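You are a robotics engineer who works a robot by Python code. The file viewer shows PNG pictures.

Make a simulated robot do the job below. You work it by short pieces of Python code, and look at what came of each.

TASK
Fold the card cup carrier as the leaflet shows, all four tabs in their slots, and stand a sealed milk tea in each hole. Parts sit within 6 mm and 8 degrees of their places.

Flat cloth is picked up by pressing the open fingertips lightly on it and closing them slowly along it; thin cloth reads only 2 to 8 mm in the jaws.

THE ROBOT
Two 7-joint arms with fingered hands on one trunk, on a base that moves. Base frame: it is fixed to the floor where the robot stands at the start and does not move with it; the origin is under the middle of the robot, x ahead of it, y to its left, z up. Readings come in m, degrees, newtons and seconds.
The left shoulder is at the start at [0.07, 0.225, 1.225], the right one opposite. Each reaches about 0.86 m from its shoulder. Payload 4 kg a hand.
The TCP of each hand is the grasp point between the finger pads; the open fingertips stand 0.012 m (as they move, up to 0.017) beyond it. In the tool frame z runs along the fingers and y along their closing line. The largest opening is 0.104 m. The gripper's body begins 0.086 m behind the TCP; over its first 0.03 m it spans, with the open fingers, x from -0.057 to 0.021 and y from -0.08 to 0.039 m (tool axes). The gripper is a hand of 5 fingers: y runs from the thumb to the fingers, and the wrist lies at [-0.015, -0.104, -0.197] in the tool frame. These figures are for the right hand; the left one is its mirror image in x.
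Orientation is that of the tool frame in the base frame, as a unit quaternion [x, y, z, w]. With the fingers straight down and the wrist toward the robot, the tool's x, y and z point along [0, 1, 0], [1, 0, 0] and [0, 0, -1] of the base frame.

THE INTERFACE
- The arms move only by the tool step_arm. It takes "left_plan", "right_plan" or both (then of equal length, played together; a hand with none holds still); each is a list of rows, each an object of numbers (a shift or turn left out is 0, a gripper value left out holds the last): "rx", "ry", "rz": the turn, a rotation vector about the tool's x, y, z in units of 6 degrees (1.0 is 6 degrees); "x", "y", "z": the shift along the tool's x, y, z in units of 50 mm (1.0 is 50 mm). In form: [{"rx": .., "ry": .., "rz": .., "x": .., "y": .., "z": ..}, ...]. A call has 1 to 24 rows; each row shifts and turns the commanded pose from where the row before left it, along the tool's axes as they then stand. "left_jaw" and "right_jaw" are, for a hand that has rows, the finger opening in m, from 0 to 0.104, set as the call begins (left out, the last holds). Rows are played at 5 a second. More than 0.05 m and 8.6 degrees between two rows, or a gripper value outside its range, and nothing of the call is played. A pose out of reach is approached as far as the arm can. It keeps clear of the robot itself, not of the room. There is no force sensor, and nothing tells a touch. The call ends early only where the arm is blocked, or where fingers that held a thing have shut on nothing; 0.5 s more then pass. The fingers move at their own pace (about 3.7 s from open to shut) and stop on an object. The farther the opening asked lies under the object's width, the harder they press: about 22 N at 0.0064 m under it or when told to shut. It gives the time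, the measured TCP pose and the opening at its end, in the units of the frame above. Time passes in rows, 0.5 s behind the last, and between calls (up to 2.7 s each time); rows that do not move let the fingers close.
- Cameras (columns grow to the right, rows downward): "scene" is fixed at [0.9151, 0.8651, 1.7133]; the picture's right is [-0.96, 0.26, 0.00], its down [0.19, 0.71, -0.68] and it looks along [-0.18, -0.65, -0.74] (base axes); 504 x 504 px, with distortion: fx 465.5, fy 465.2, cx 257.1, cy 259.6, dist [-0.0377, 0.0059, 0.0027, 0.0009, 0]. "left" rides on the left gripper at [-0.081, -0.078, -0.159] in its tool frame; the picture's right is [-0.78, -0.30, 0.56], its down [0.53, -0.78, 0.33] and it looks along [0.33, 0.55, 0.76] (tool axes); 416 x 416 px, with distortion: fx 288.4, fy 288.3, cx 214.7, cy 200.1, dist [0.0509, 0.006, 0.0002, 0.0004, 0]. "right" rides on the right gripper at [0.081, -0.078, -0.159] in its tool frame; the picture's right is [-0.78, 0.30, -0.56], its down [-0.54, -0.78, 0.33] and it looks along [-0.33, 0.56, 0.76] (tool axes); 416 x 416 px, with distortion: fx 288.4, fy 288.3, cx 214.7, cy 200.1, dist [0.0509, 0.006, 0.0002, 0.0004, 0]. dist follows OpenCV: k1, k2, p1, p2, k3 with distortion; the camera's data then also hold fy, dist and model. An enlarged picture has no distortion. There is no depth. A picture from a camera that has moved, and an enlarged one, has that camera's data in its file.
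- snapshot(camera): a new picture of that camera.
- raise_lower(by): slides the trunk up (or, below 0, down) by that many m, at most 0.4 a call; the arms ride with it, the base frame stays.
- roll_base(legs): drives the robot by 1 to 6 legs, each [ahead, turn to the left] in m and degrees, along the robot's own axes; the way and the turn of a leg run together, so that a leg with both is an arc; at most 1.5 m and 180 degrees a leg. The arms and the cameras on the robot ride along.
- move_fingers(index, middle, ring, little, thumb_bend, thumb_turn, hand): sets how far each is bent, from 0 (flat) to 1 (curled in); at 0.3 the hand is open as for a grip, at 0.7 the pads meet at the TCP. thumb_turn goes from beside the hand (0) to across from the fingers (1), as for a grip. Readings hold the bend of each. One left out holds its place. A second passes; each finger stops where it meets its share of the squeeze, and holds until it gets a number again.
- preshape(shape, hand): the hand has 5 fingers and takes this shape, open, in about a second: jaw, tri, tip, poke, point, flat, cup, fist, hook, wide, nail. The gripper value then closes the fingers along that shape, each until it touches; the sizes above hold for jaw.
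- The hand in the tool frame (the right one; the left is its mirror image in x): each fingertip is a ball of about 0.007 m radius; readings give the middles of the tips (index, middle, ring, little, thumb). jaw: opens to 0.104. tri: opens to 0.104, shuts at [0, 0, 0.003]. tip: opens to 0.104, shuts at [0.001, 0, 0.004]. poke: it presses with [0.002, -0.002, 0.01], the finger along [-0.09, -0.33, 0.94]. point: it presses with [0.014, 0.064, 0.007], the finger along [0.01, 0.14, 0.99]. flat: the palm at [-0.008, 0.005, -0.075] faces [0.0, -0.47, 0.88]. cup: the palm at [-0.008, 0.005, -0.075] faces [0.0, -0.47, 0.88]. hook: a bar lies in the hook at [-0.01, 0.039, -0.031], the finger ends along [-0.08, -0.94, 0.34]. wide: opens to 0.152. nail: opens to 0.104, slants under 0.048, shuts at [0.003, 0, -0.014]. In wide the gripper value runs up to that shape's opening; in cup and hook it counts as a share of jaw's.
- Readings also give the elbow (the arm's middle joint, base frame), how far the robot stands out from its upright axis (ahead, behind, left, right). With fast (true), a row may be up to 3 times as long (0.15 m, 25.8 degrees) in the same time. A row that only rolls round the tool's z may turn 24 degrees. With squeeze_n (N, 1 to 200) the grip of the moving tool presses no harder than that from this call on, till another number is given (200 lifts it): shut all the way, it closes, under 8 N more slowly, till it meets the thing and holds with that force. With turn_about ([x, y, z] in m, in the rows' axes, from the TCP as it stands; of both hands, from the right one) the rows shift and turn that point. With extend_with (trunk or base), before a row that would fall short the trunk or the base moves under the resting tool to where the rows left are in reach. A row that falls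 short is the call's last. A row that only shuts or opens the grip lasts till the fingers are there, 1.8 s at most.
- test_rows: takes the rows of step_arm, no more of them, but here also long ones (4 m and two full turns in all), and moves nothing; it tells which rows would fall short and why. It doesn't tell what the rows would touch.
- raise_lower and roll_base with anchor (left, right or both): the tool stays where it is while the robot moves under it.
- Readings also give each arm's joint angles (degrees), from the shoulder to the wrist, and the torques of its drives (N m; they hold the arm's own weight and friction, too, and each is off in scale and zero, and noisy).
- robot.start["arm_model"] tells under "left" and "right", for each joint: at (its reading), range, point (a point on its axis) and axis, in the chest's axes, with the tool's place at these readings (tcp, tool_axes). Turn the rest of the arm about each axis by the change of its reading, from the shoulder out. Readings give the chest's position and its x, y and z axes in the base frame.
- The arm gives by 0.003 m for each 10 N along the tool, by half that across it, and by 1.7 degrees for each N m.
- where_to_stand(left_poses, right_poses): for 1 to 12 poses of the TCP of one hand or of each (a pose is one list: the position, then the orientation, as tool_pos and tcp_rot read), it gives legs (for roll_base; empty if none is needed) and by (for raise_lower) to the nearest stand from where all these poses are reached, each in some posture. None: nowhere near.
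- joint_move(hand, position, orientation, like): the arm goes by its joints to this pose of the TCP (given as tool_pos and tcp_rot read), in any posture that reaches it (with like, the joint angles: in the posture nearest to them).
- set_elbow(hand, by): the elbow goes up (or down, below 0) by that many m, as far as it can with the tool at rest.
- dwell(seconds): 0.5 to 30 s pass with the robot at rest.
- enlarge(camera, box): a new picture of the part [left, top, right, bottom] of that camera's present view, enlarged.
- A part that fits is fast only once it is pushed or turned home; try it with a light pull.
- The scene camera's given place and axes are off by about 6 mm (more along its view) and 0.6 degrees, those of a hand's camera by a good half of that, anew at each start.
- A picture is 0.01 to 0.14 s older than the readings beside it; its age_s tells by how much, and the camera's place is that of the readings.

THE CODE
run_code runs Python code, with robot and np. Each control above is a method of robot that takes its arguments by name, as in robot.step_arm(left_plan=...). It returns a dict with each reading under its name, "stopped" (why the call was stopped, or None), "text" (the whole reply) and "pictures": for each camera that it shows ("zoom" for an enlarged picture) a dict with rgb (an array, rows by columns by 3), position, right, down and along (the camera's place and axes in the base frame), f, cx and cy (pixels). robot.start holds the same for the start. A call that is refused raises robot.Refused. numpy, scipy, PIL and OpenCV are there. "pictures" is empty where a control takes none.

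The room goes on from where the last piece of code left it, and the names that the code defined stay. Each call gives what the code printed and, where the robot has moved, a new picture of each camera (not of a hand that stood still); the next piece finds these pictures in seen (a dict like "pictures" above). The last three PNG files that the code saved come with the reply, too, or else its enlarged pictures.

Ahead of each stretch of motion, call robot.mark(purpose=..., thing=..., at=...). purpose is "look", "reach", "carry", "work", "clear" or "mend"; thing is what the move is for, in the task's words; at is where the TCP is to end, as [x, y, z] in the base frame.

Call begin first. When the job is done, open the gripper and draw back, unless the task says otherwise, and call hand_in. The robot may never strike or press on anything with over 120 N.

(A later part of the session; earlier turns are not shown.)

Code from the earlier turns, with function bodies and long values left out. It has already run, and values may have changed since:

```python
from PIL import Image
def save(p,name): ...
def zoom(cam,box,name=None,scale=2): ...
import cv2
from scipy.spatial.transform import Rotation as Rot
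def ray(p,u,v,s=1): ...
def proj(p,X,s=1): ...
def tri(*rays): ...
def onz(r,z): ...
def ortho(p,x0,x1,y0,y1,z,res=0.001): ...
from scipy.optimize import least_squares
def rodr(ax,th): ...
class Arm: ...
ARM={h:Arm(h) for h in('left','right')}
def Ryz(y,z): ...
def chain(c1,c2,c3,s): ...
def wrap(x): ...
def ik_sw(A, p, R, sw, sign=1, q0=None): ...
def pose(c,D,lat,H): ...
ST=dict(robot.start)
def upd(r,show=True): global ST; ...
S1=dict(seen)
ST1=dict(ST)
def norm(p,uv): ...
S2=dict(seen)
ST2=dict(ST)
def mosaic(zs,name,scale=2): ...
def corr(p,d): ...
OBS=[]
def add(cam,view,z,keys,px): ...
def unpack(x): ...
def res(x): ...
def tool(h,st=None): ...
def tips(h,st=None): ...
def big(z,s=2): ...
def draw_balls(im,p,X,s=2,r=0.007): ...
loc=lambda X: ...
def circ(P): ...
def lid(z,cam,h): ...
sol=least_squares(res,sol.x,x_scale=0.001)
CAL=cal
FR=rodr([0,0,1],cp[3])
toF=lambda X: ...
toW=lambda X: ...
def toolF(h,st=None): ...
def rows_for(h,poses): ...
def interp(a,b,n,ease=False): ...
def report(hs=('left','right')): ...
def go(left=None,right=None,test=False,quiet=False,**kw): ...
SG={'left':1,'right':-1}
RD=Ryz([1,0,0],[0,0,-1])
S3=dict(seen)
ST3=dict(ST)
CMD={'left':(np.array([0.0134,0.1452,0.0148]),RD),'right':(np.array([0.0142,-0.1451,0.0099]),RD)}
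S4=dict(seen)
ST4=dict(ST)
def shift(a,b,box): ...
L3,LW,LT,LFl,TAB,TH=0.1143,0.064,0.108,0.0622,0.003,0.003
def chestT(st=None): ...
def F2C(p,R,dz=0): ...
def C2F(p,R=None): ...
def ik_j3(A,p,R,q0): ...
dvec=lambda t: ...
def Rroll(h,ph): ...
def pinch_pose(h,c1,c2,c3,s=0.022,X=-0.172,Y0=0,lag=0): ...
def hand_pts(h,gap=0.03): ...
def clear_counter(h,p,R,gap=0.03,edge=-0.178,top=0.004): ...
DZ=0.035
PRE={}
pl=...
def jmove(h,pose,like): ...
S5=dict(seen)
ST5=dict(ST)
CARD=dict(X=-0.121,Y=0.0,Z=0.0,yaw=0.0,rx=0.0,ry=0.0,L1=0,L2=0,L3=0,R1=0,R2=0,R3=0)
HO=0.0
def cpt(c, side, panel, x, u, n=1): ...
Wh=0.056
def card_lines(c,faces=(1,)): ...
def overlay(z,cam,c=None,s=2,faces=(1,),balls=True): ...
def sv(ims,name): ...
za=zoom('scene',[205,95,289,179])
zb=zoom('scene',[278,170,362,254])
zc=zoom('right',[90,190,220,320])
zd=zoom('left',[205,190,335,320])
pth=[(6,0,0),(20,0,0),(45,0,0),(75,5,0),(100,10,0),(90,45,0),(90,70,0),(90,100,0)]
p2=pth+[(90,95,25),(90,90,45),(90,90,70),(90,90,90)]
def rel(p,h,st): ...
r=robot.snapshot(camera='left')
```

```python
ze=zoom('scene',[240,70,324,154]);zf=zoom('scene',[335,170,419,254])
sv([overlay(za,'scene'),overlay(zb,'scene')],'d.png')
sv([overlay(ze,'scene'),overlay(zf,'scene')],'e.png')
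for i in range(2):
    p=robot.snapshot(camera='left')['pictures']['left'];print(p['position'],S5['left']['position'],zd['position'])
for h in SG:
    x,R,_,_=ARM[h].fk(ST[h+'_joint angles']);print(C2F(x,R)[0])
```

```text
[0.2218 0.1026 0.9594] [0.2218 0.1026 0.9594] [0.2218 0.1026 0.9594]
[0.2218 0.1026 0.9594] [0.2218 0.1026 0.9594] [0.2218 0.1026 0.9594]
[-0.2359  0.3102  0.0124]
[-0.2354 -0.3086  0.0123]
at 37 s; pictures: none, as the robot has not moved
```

View /workdir/runs/start0/d.png

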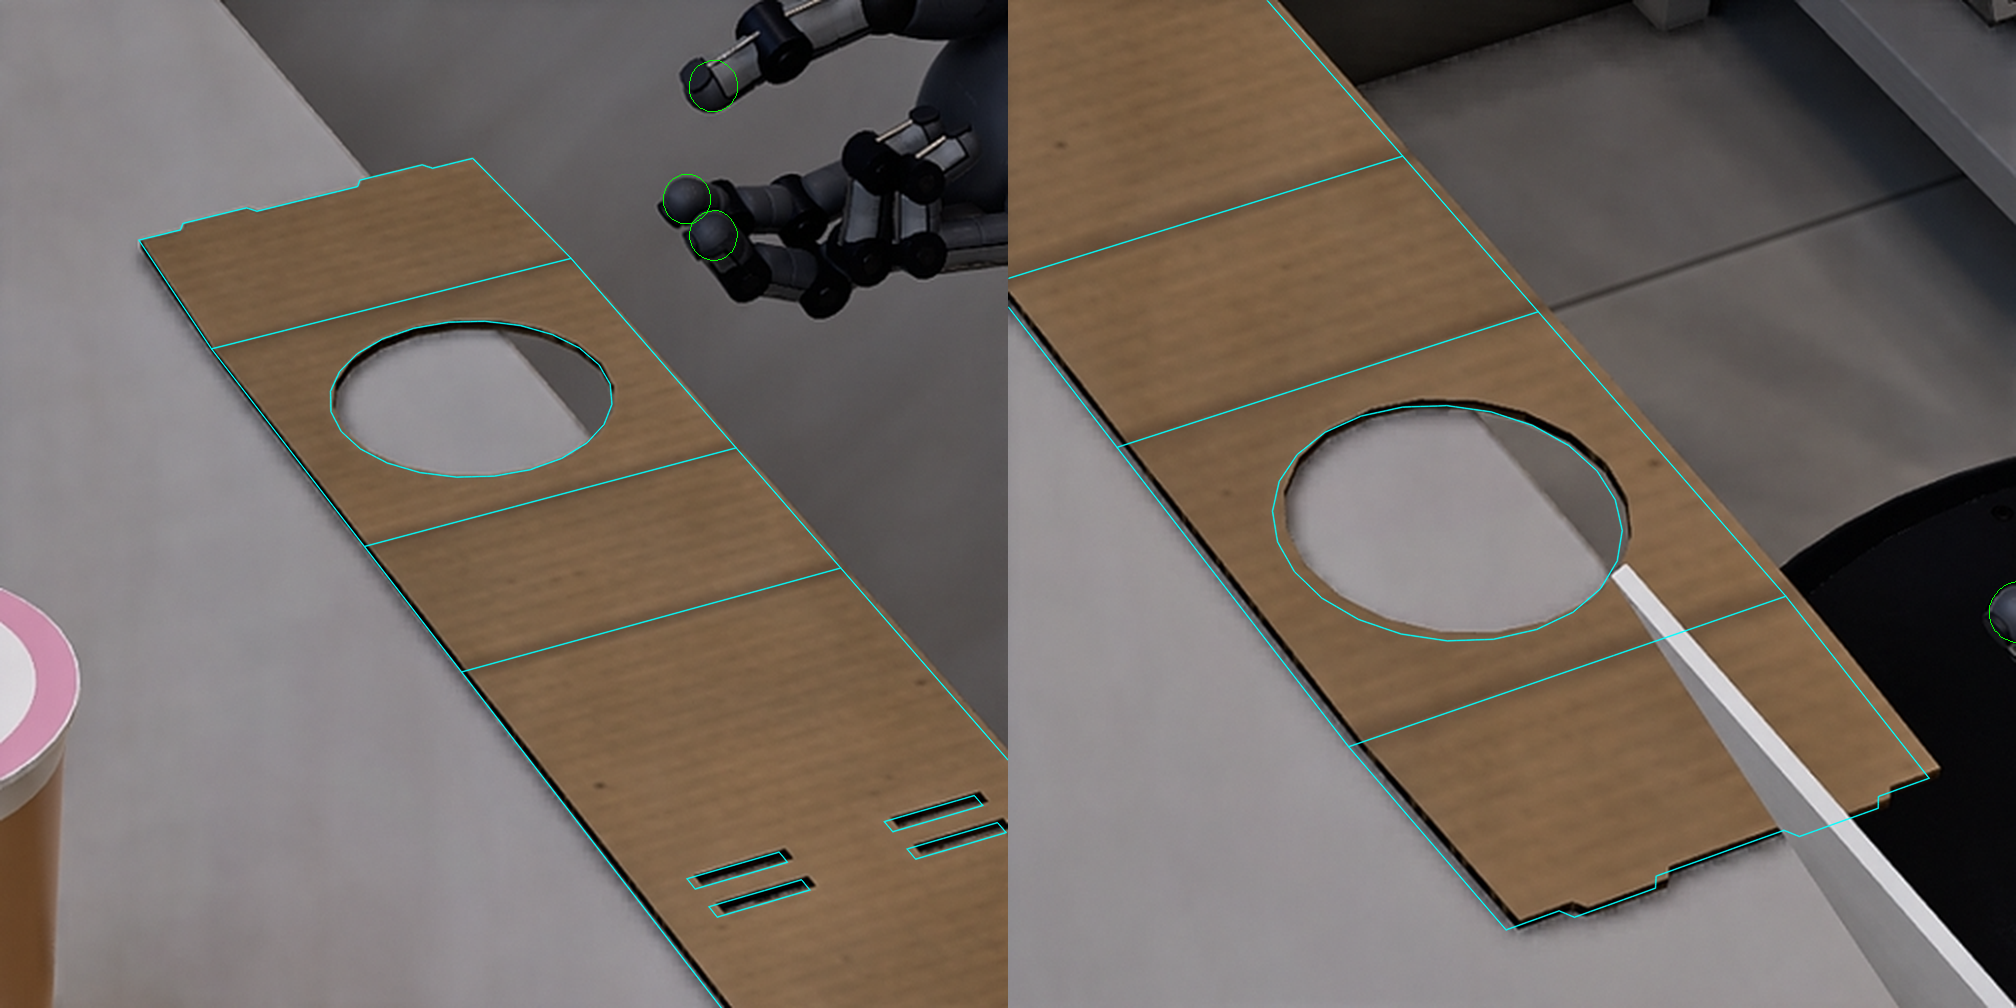

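View /workdir/runs/start0/e.png

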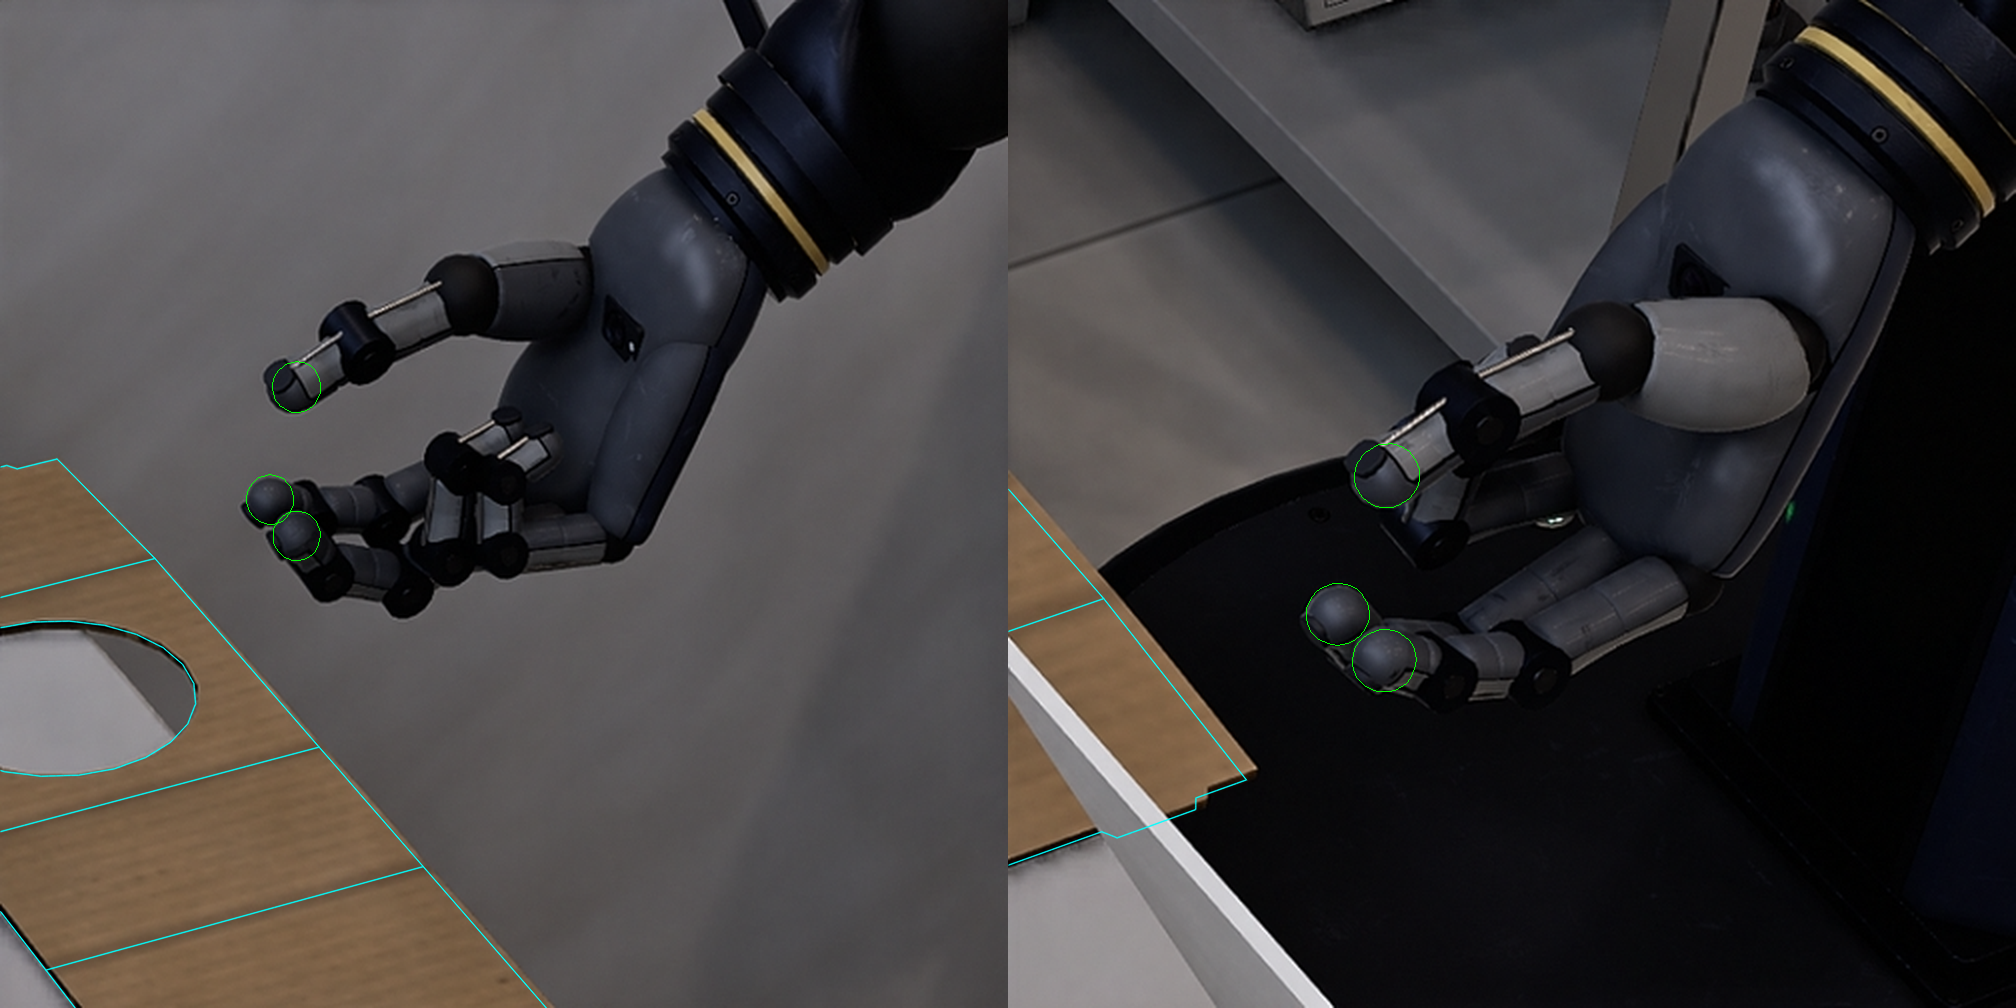

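```python
# hand cameras: use tool reading x fixed mount, refit
MOUNT={}
for h in SG:
    rs=[rel(S_[h],h,st) for S_,st in ((robot.start['pictures'],robot.start),(S1,ST1),(S2,ST2),(S3,ST3),(S4,ST4),(S5,ST5))]
    MOUNT[h]=(np.mean([r_[0] for r_ in rs],0),Rot.from_matrix([r_[1] for r_ in rs]).mean().as_matrix())
def remount(z,h,st=None):
    t,R=tool(h,st);z['position']=t+R@MOUNT[h][0];z['right'],z['down'],z['along']=(R@MOUNT[h][1]).T;return z
VST={'r0':robot.start,'l0':robot.start,'r1':ST1,'r2':ST2,'l2':ST2}
for cam,v,z,k,px in OBS:
    if cam!='scene': remount(z,cam,VST[v])
sol=least_squares(res,sol.x,x_scale=0.001);cal,vw,cp,d,fp=unpack(sol.x)
print(sol.cost,cal,cp,np.degrees(cp[3]),{k:round(v*1000,1) for k,v in d.items()},toF(cp[:3]))
CAL=cal
_zoom=zoom
def zoom(cam,box,name=None,scale=2):
    z=dict(_zoom(cam,[int(b) for b in box],name,scale))
    return z if cam=='scene' else remount(z,cam)
def zat(cam,XF,half=42):
    p=robot.start['pictures'][cam] if cam=='scene' else remount(dict(robot.start['pictures'][cam]),cam)
    u,v=proj(corr(p,CAL[cam]),toW(XF))[0];N=p['rgb'].shape[0]
    u=np.clip(u,half,N-half);v=np.clip(v,half,N-half);return zoom(cam,[u-half,v-half,u+half,v+half])
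def fit(obs,free,c=None,prior={}):
    c=dict(c or CARD)
    def f(x):
        cc={**c,**dict(zip(free,x))};r=[]
        for cam,z,key,px in obs: r+=list((proj(corr(z,CAL[cam]),toW(cpt(cc,*key)),2)[0]-px)/2)
        for k,(m,s_) in prior.items(): r.append((cc[k]-m)/s_)
        return r
    s_=least_squares(f,[c[k] for k in free],x_scale=[0.001 if k in 'XYZ' else 1 for k in free]);c.update(zip(free,map(float,s_.x)))
    print({k:round(v*(1000 if k in 'XYZ' else 1),1) for k,v in c.items()},'res px',(s_.fun*2).round(0));return c
remount(zc,'right',ST5);remount(zd,'left',ST5)
CARD=fit([('scene',za,('R',3,.053,LFl),(139,239)),('scene',za,('R',3,-.053,LFl),(473,158)),('scene',zb,('L',3,.053,LFl),(511,921)),('scene',zb,('L',3,-.053,LFl),(933,768)),
 ('right',zc,('R',3,-.053,LFl),(317,267)),('right',zc,('R',3,.053,LFl),(91,426)),('left',zd,('L',3,-.053,LFl),(526,288)),('left',zd,('L',3,.053,LFl),(754,436))],['X','Y','Z','yaw'])
robot.mark(purpose='reach',thing='end flaps of the card cup carrier',at=toW([-0.173,0.308,0.002]).tolist())
pl={};PIN={}
for h in SG:
    p=cpt(CARD,h[0].upper(),3,-0.0495,0.022,0);PIN[h]=p;print(p)
    pl[h]=interp(CMD[h],(p+[-0.025,0,0.001],Rroll(h,1)),3)+interp((p+[-0.025,0,0.001],Rroll(h,1)),(p,Rroll(h,0)),4,True)
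r=go(**pl,left_jaw=0.016,right_jaw=0.016)
```

```text
31.142058631190483 {'scene': array([ 0.0017, -0.0032,  0.0032, -0.0115, -0.0001, -0.0013]), 'left': array([ 0.0012, -0.0027, -0.0053, -0.0014,  0.0023,  0.0007]), 'right': array([-0.0018, -0.0001,  0.0009,  0.0013, -0.0002, -0.0005])} [ 0.6765 -0.2055  0.8633  0.177 ] 10.142752176243947 {'s1': np.float64(40.9), 's0': np.float64(15.0), 'u1': np.float64(8.6), 'u0': np.float64(4.0), 'we': np.float64(52.8), 'E': np.float64(347.4), 'x1': np.float64(44.1), 'y1': np.float64(203.3), 'x2': np.float64(-49.0), 'y2': np.float64(236.5), 'x3': np.float64(19.5), 'y3': np.float64(76.0), 'x4': np.float64(46.1), 'y4': np.float64(-52.8), 'x5': np.float64(-49.3), 'y5': np.float64(-57.2)} [0.0001 0.0007 0.0038]
{'X': -123.9, 'Y': -0.2, 'Z': 0.3, 'yaw': 0.2, 'rx': 0.0, 'ry': 0.0, 'L1': 0, 'L2': 0, 'L3': 0, 'R1': 0, 'R2': 0, 'R3': 0} res px [  3.  -1.   2.  -3.   4.   2.   4.   2. -12. -12.  -8.  -6.  10.  -6.  12.  -4.]
[-0.1746  0.3079  0.0018]
[-0.1722 -0.3087  0.0018]
left pos [-174.7  305.4    3. ] err [-0.1 -2.5  1.2] rot err [0.2 0.1 0. ] gap 0.0135 bend [0.64, 0.64, 0.95, 0.96, 0.66, 1.0]
   q [3.3, 36.9, -42.8, 80.9, 148.5, 26.8, 81.3] tau [6.64, 4.86, 4.13, 7.08, -0.28, -0.12, 0.02]
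   tips [[-170.9, 314.1, -12.3], [-170.8, 296.2, -12.1], [-230.9, 280.7, 11.1], [-237.4, 269.1, 10.7], [-172.1, 305.2, 18.9]]
right pos [-173.9 -308.1    1.4] err [-1.8  0.6 -0.4] rot err [-0.  -0.3 -0.2] gap 0.015 bend [0.63, 0.64, 0.95, 0.96, 0.64, 1.0]
   q [2.4, 36.2, -40.6, 79.9, 147.8, 24.8, 80.9] tau [8.81, 5.91, 5.37, 3.28, -0.29, -0.04, -0.12]
   tips [[-169.5, -315.5, -13.5], [-170.4, -298.8, -13.5], [-229.6, -282.7, 7.5], [-236.5, -272.1, 9.8], [-171.1, -307.3, 17.5]]
chest z 1.404 clock 38.9
at 39 s; pictures: scene, right, left
```

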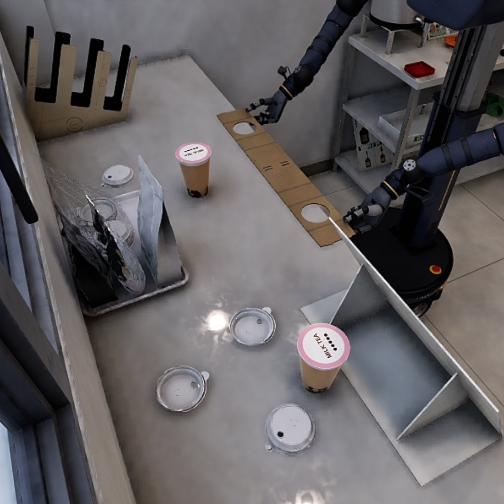

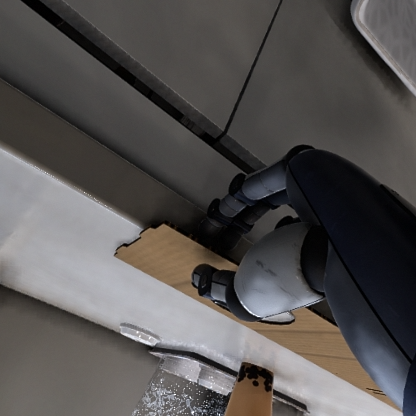

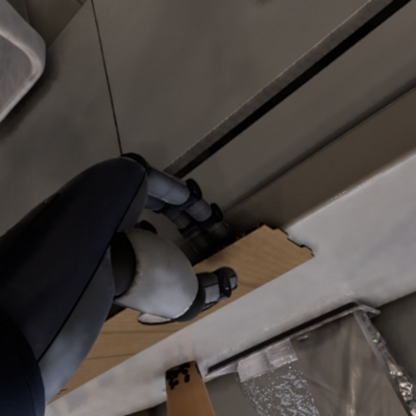

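```python
r=go(left=[CMD['left']]*2,right=[CMD['right']]*2,left_jaw=0.0,right_jaw=0.0,squeeze_n=18)
ST6=dict(ST)
za=zat('scene',[-0.15,-0.3,0]);zb=zat('scene',[-0.15,0.3,0]);zc=zoom('right',[100,180,250,330]);zd=zoom('left',[180,180,330,330])
sv([overlay(za,'scene')[150:850,100:900],overlay(zb,'scene')[150:850,100:900]],'a.png');sv([overlay(zc,'right'),overlay(zd,'left')],'b.png')
```

```text
left pos [-174.7  305.4    3.2] err [-0.1 -2.5  1.4] rot err [ 0.4  0.1 -0. ] gap 0.0001 bend [0.7, 0.7, 1.0, 1.0, 0.7, 1.0]
   q [3.3, 36.9, -42.9, 81.0, 148.6, 26.8, 81.3] tau [6.76, 4.62, 4.18, 6.27, -0.33, -0.14, 0.05]
   tips [[-170.7, 315.4, -3.4], [-170.3, 297.3, -4.0], [-236.7, 280.8, 10.4], [-242.7, 269.0, 10.9], [-171.0, 305.1, 8.6]]
right pos [-173.5 -308.1    1.6] err [-1.4  0.7 -0.2] rot err [ 0.1 -0.4 -0.1] gap 0.0 bend [0.69, 0.71, 1.0, 1.0, 0.7, 1.0]
   q [2.5, 36.3, -40.7, 79.9, 148.0, 24.8, 80.8] tau [7.68, 5.97, 5.71, 2.97, -0.36, -0.14, -0.09]
   tips [[-169.5, -317.5, -0.4], [-170.4, -298.2, -2.2], [-235.5, -283.1, 7.7], [-240.7, -272.6, 8.4], [-170.8, -307.2, 10.5]]
chest z 1.404 clock 40.6
at 41 s; pictures: scene, right, left, a.png, b.png
```

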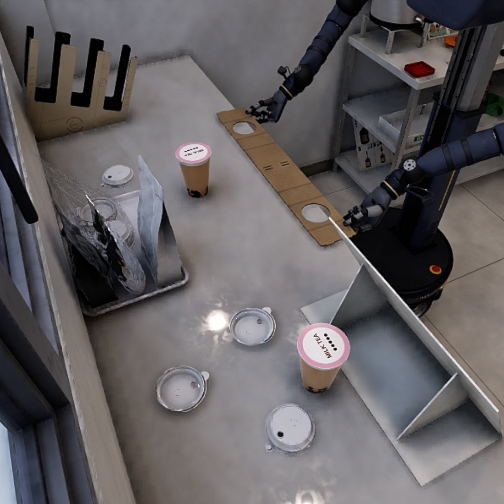

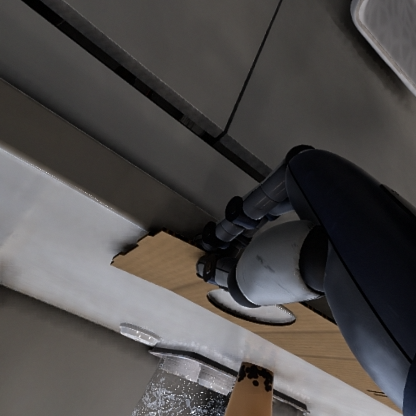

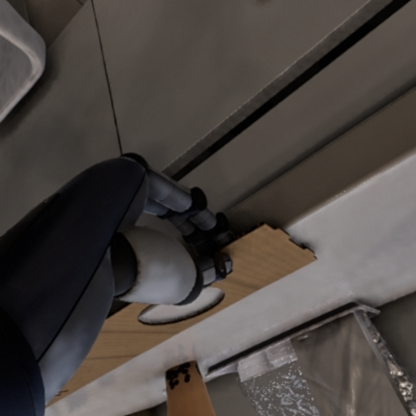

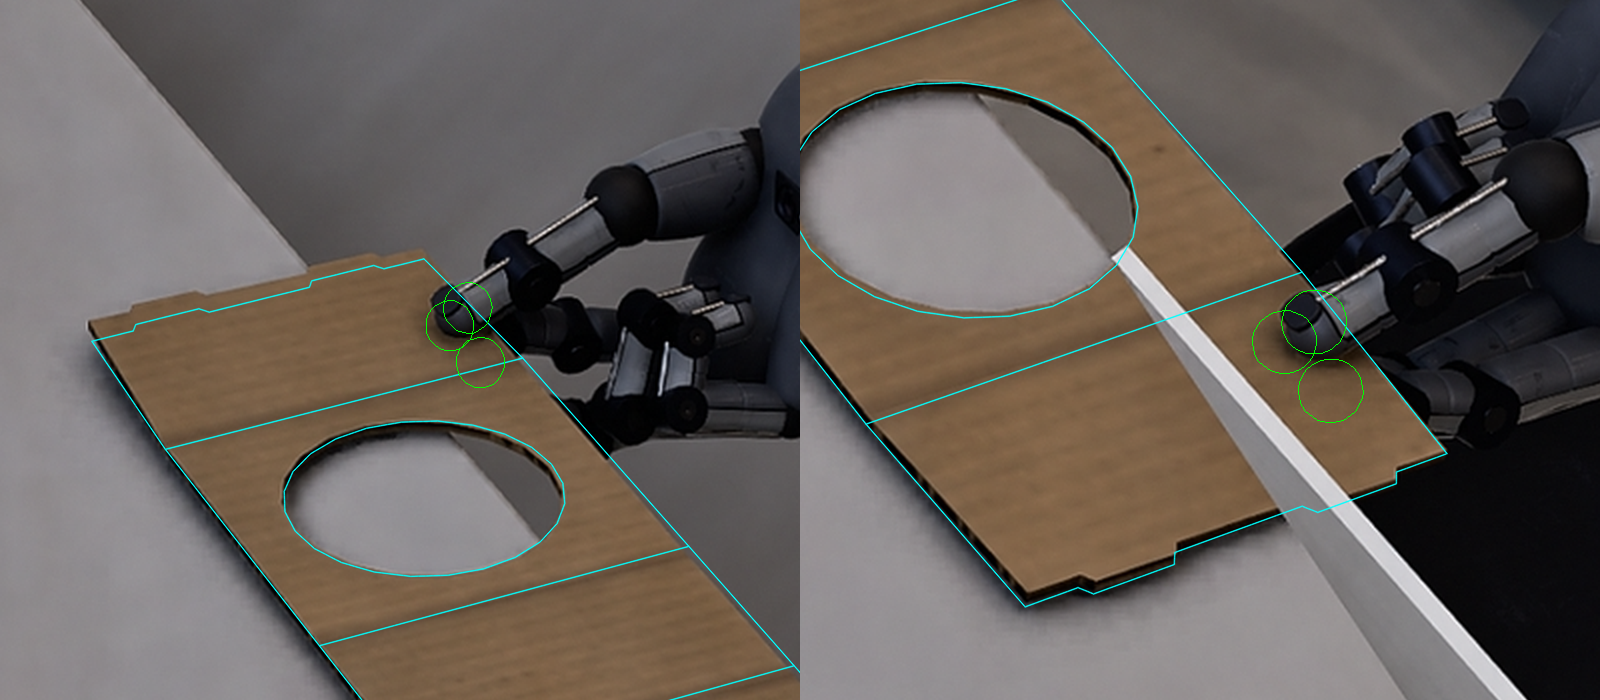

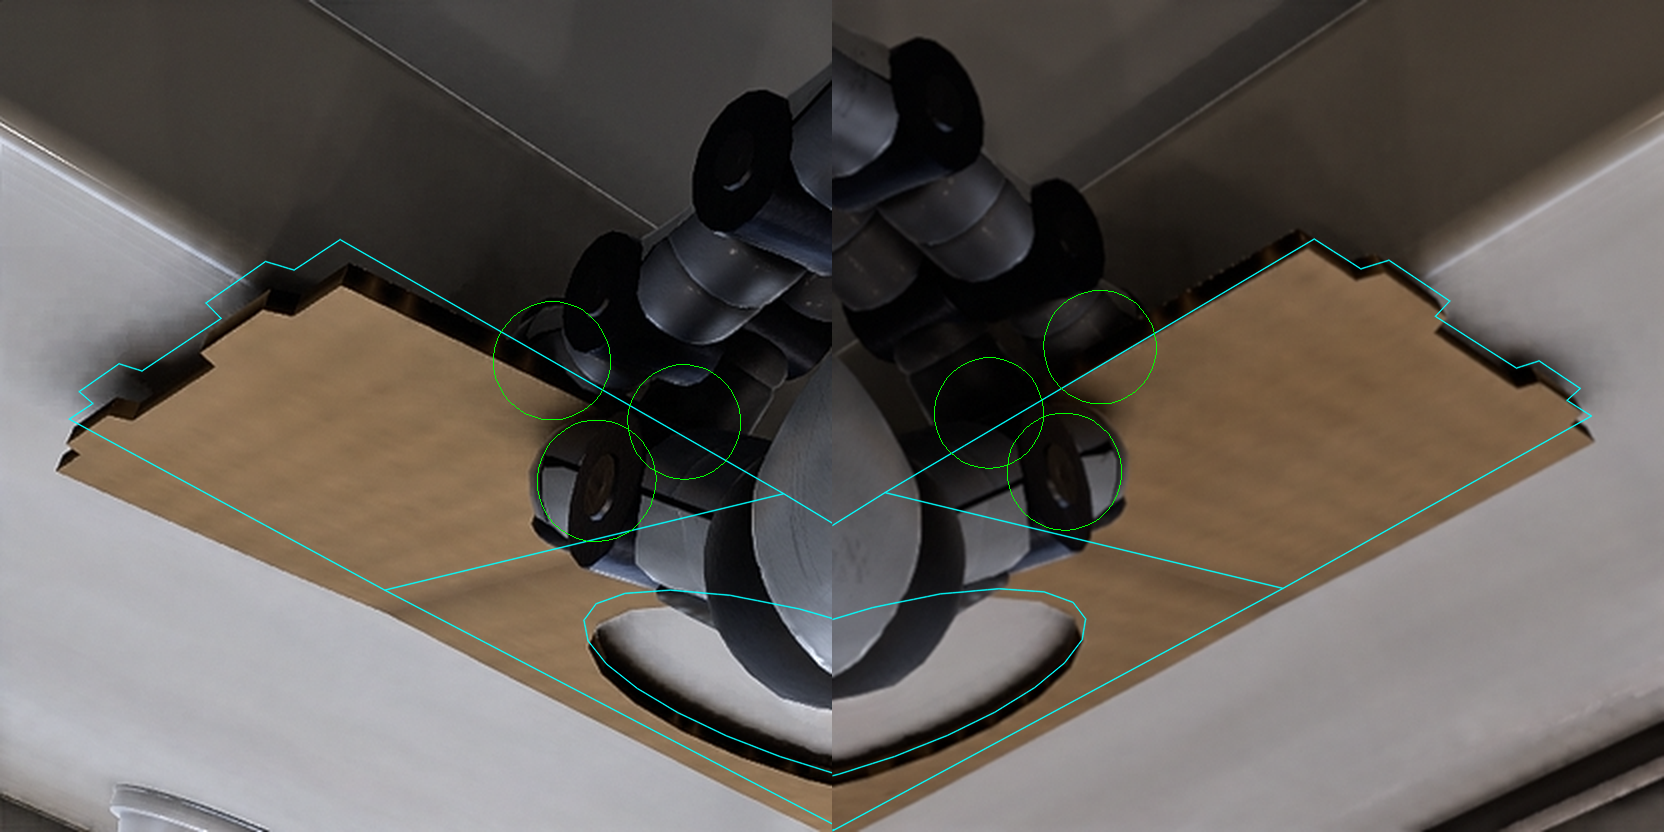

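```python
GR={'left':dict(s=0.021,n=0.0,x=-0.0495,lag=0.0),'right':dict(s=0.022,n=-0.002,x=-0.0495,lag=0.0)}
def hold(h,c1,c2,c3,c=None,off=(0,0,0)):
    k=h[0].upper();c={**(c or CARD),k+'1':c1,k+'2':c2,k+'3':c3};g=GR[h]
    return cpt(c,k,3,g['x'],g['s'],g['n']/(TH/2))+np.array(off),Rroll(h,c1+c2+c3+g['lag'])
def cpath(h,c0,c1,n,ease=True,**k):
    out=[]
    for i in range(1,n+1):
        s=i/n
        if ease: s=0.5*s+0.5*(3*s*s-2*s**3)
        out.append(hold(h,*(np.array(c0)+(np.array(c1)-np.array(c0))*s),**k))
    return out
BASE=dict(CARD)
robot.mark(purpose='work',thing='end flaps of the card cup carrier',at=toW(hold('left',90,8,0)[0]).tolist())
r=go(**{h:cpath(h,(0,0,0),(90,8,0),18) for h in SG})
CARD.update(L1=90,L2=8,R1=90,R2=8)
za=zat('scene',[-0.13,-0.25,0.02]);zb=zat('scene',[-0.13,0.25,0.02]);zc=zoom('right',[60,160,316,416]);zd=zoom('left',[114,160,370,416])
sv([overlay(za,'scene')[100:900,100:900],overlay(zb,'scene')[100:900,100:900]],'a.png');sv([overlay(zc,'right'),overlay(zd,'left')],'b.png')
```

```text
left pos [-174.3  283.2   38.1] err [0.2 1.4 0.4] rot err [-0.  -0.1  0.1] gap 0.0001 bend [0.68, 0.71, 1.0, 1.0, 0.7, 1.0]
   q [14.9, 16.5, -61.2, 49.1, 106.2, 83.2, 39.0] tau [7.51, 1.16, 1.65, 5.42, -0.7, 0.65, -0.07]
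   tips [[-170.6, 289.6, 48.1], [-170.7, 290.3, 29.7], [-240.2, 282.7, 12.3], [-246.1, 283.5, 0.9], [-171.6, 278.3, 38.8]]
right pos [-172.2 -283.    39.5] err [0.1 1.6 0.6] rot err [-0.1 -0.1 -0.2] gap 0.0 bend [0.68, 0.71, 1.0, 1.0, 0.7, 1.0]
   q [14.3, 17.2, -59.6, 50.2, 105.2, 82.2, 38.7] tau [10.19, 0.98, 2.12, 2.27, -1.07, 0.56, -0.16]
   tips [[-168.1, -285.3, 49.1], [-169.4, -289.2, 34.0], [-238.1, -281.5, 13.8], [-242.5, -282.8, 1.3], [-168.6, -274.4, 38.0]]
chest z 1.4033 clock 44.8
at 45 s; pictures: scene, right, left, a.png, b.png
```

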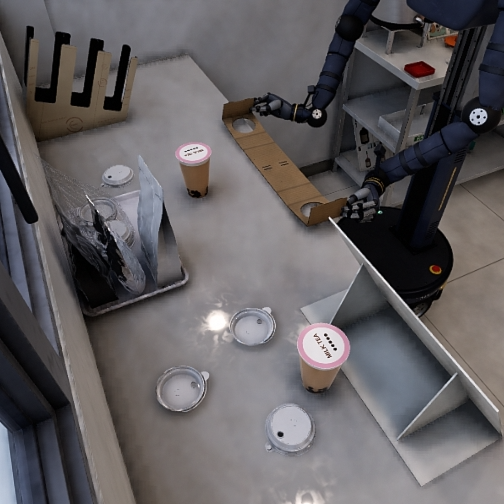

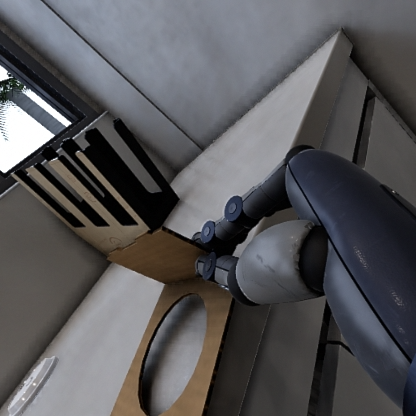

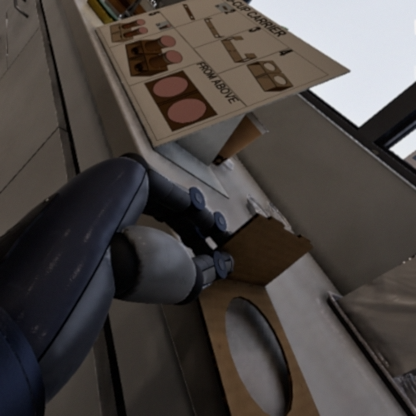

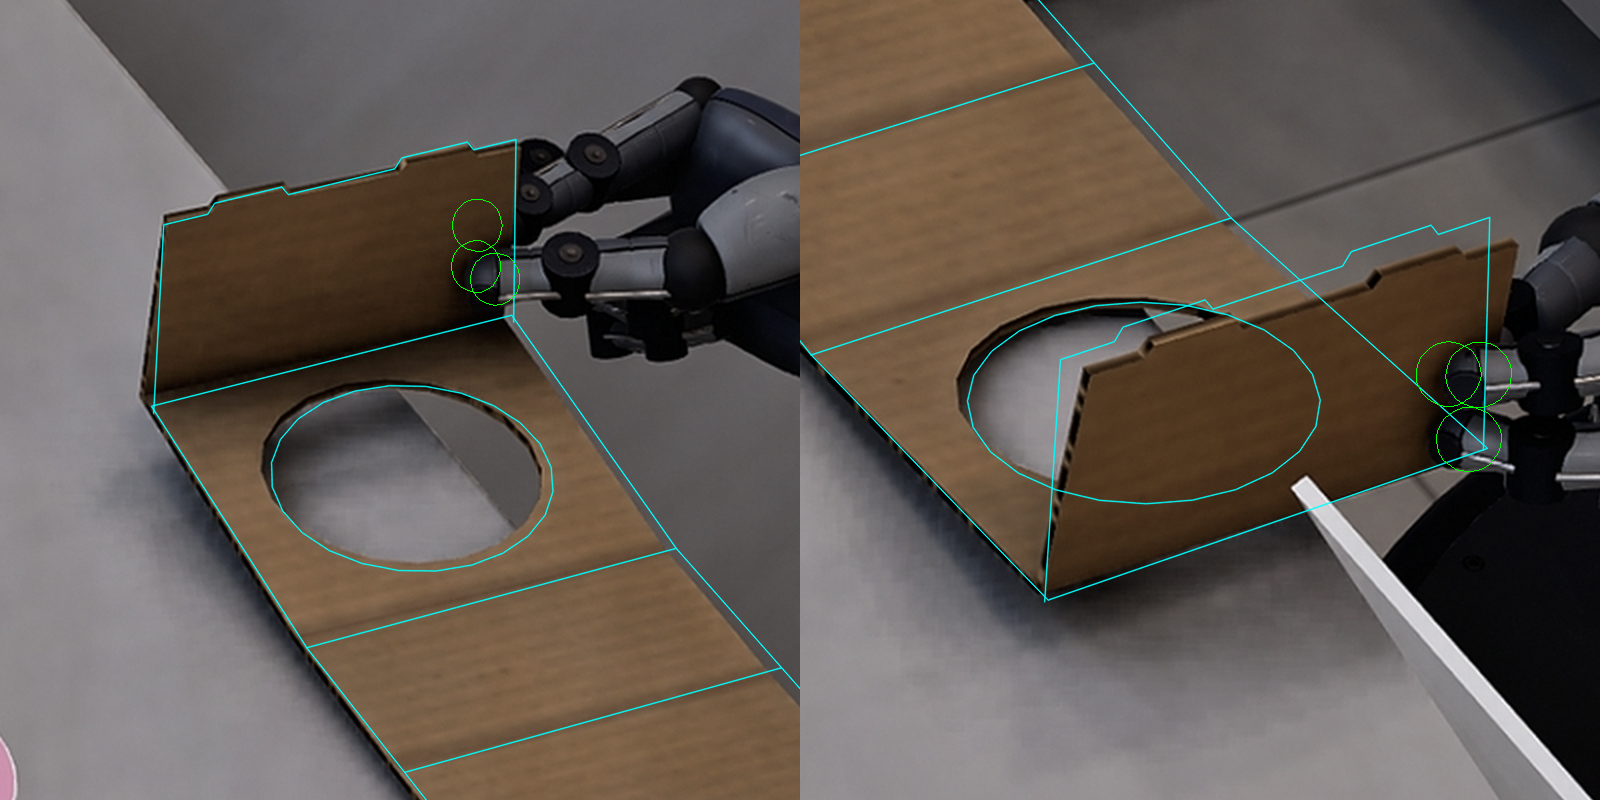

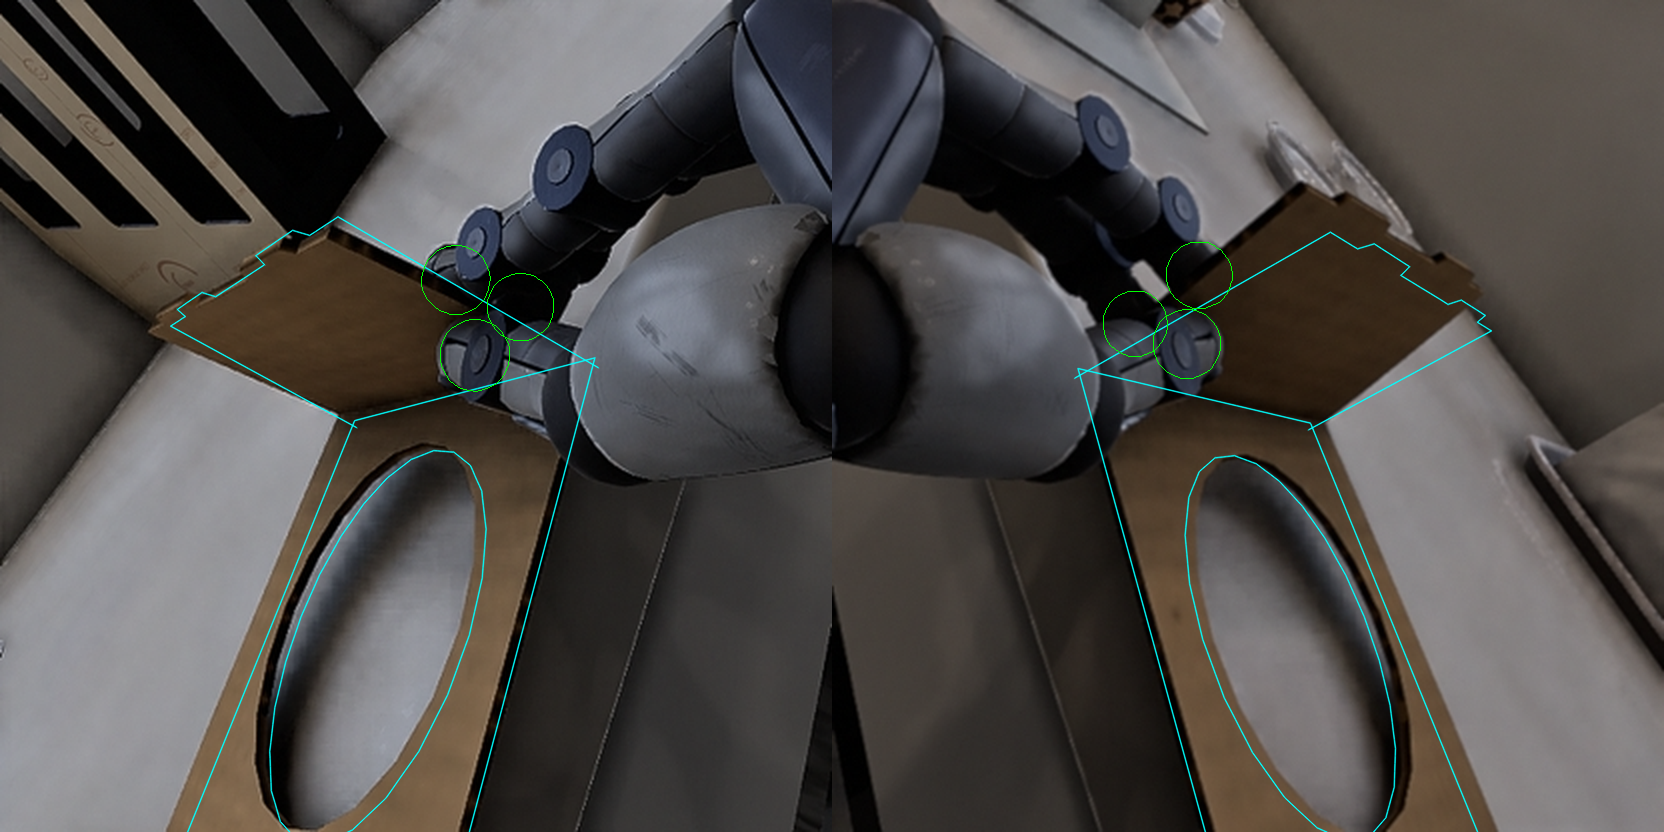

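```python
ST7=dict(ST)
zm=zat('scene',[-0.122,0,0],30);zr_=zat('scene',[-0.13,-0.28,0.04],30);zl_=zat('scene',[-0.13,0.28,0.04],30)
mosaic([zr_,zl_],'a.png');sv([overlay(zm,'scene')[300:700,200:800]],'b.png')
zc=zoom('right',[100,190,240,330]);zd=zoom('left',[185,180,325,320]);mosaic([zc,zd],'c.png')
```

```text
at 45 s; pictures: b.png, c.png
```

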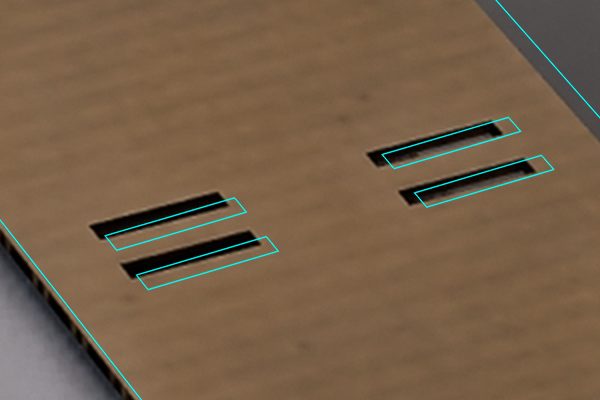

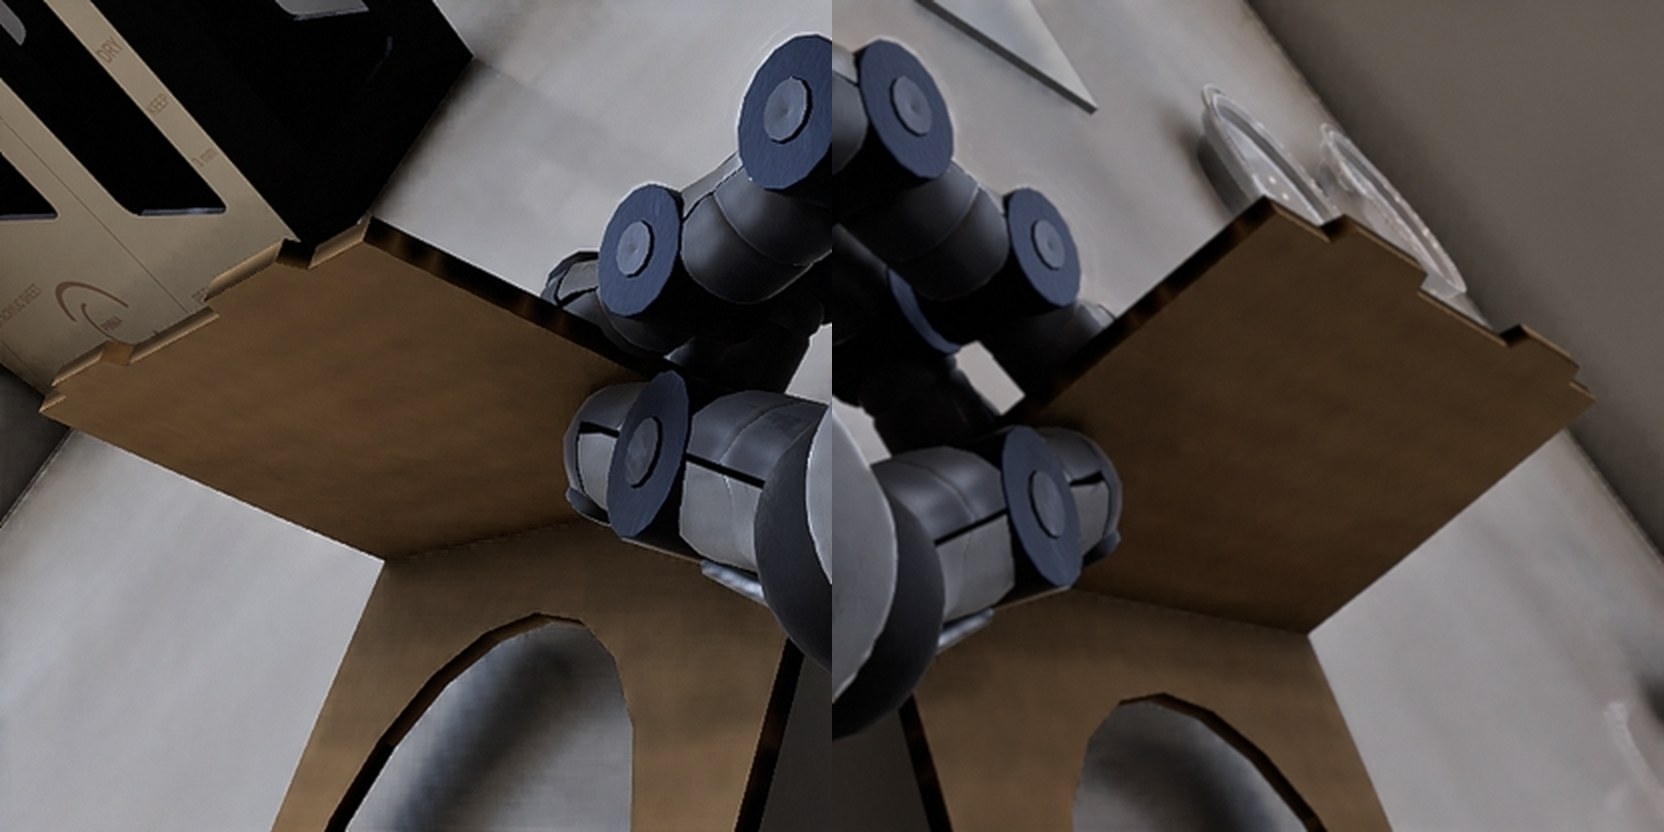

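```python
def grasp_in_flap(h,c=None):
    c=c or CARD;k=h[0].upper();o=cpt(c,k,3,0,0,0);M=np.c_[cpt(c,k,3,1,0,0)-o,cpt(c,k,3,0,1,0)-o,(cpt(c,k,3,0,0,1)-o)/(TH/2)]
    print(h,'tips in flap (x,u,n)',((toF(tips(h))[[0,1,4]]-o)@M*1000).round(1).tolist(),'tcp',((toolF(h)[0]-o)@M*1000).round(1))
CARD=fit([('right',zc,('R',3,-.053,LFl),(363,243)),('right',zc,('R',3,.053,LFl),(44,414)),('right',zc,('R',3,.056,.0015),(385,561)),
('left',zd,('L',3,-.053,LFl),(442,216)),('left',zd,('L',3,.053,LFl),(763,400)),('left',zd,('L',3,.056,.0015),(476,634)),
('scene',zm,('R',0,.041,.0087),(289,525)),('scene',zm,('L',0,-.041,.0087),(735,470)),('scene',zm,('L',0,.041,.0087),(331,579)),('scene',zm,('R',0,-.041,.0087),(692,420)),
('scene',za,('R',3,.053,LFl),(267,320)),('scene',za,('R',3,.056,.0015),(247,494)),('scene',zb,('L',3,.053,LFl,-1),(391,472)),('scene',zb,('L',3,-.053,LFl,-1),(819,345))],
['X','Y','Z','yaw','ry','L1','L2','R1','R2'])
for h in SG: grasp_in_flap(h)
sv([overlay(zr_,'scene',balls=False),overlay(zl_,'scene',balls=False)],'a.png');sv([overlay(zc,'right'),overlay(zd,'left')],'b.png')
```

```text
{'X': -121.2, 'Y': -1.4, 'Z': 1.3, 'yaw': 0.3, 'rx': 0.0, 'ry': -2.1, 'L1': 79.9, 'L2': 8.5, 'L3': 0, 'R1': 94.7, 'R2': 8.8, 'R3': 0} res px [ 1. -2. -3. -0.  0.  2.  3.  3.  1.  0.  3.  1.  0. -1.  2.  2.  1. -1.  0. -1.  2.  2. -3.  2.  2.  5.  3.  2.]
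left tips in flap (x,u,n) [[-46.3, 31.2, -5.3], [-47.0, 12.8, -6.4], [-47.6, 21.6, 5.8]] tcp [-50.3  21.1   0.8]
right tips in flap (x,u,n) [[-46.6, 31.0, -6.0], [-48.4, 15.5, -6.4], [-47.4, 22.7, 7.1]] tcp [-51.   22.4  -1.6]
at 45 s; pictures: b.png
```

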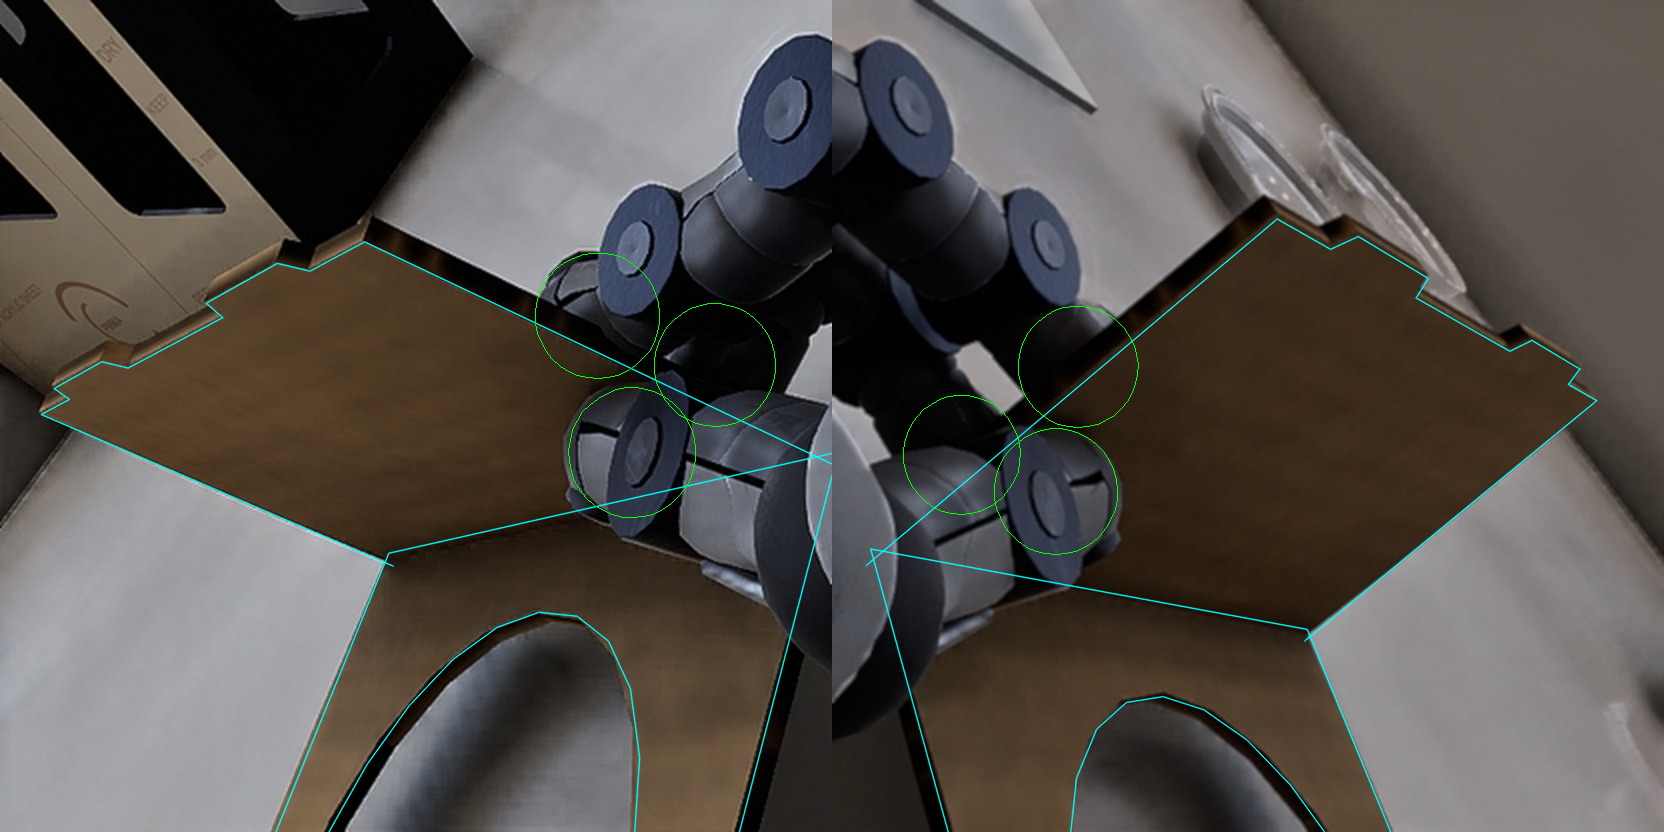

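```python
def seg(h,k0,k1,n,ease=True):
    # keys: (c1,c2,c3,lag)
    out=[]
    for i in range(1,n+1):
        s=i/n
        if ease: s=0.5*s+0.5*(3*s*s-2*s**3)
        k=np.array(k0,float)+(np.array(k1,float)-np.array(k0,float))*s;GR[h]['lag']=k[3];out.append(hold(h,*k[:3],c=BASE))
    return out
robot.mark(purpose='work',thing='hole panels of the card cup carrier',at=toW(hold('left',90,100,3,c=BASE)[0]).tolist())
pl={'left':seg('left',(90,8,0,0),(101,13,1,10),6)+seg('left',(101,13,1,10),(90,55,3,3),12,False),
    'right':seg('right',(90,8,0,0),(101,13,1,-5),6)+seg('right',(101,13,1,-5),(90,55,3,-7),12,False)}
r=go(**pl)
CARD.update(L1=90,L2=55,L3=3,R1=90,R2=55,R3=3,ry=0,Z=0.0003)
def views(zs,hs=('right','left')):
    global zc,zd,ZS
    ZS=[zat('scene',*z) for z in zs]
    zc=zoom('right',[100,190,240,330]);zd=zoom('left',[185,180,325,320])
    sv([overlay(z,'scene',balls=False) for z in ZS],'a.png');sv([overlay(zc,'right',balls=False),overlay(zd,'left',balls=False)],'b.png')
views([([-0.13,-0.15,0.04],48),([-0.13,0.14,0.05],52)])
```

```text
left pos [-175.6  216.5  108. ] err [-1.3 -0.7  0.1] rot err [0.1 0.  0.2] gap 0.0001 bend [0.7, 0.69, 1.0, 1.0, 0.7, 1.0]
   q [19.7, 18.6, -74.1, 49.8, 87.7, 98.3, -4.6] tau [8.18, 0.79, 1.81, 4.9, -0.63, 0.59, -0.03]
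   tips [[-171.2, 210.8, 116.5], [-171.5, 228.3, 110.6], [-241.7, 236.5, 92.3], [-247.6, 246.1, 86.1], [-172.6, 215.8, 103.0]]
right pos [-171.1 -217.2  111. ] err [1.4 1.1 0.9] rot err [-0.   0.1 -0. ] gap 0.0 bend [0.68, 0.71, 1.0, 1.0, 0.7, 1.0]
   q [17.6, 18.5, -68.6, 53.5, 89.0, 95.5, 1.2] tau [9.33, 0.98, 2.97, 2.23, -0.75, 0.34, -0.07]
   tips [[-167.1, -212.7, 118.6], [-168.1, -226.7, 109.2], [-237.2, -233.6, 91.5], [-241.6, -243.0, 83.2], [-168.7, -212.9, 104.1]]
chest z 1.4038 clock 48.9
at 49 s; pictures: scene, right, left, b.png
```

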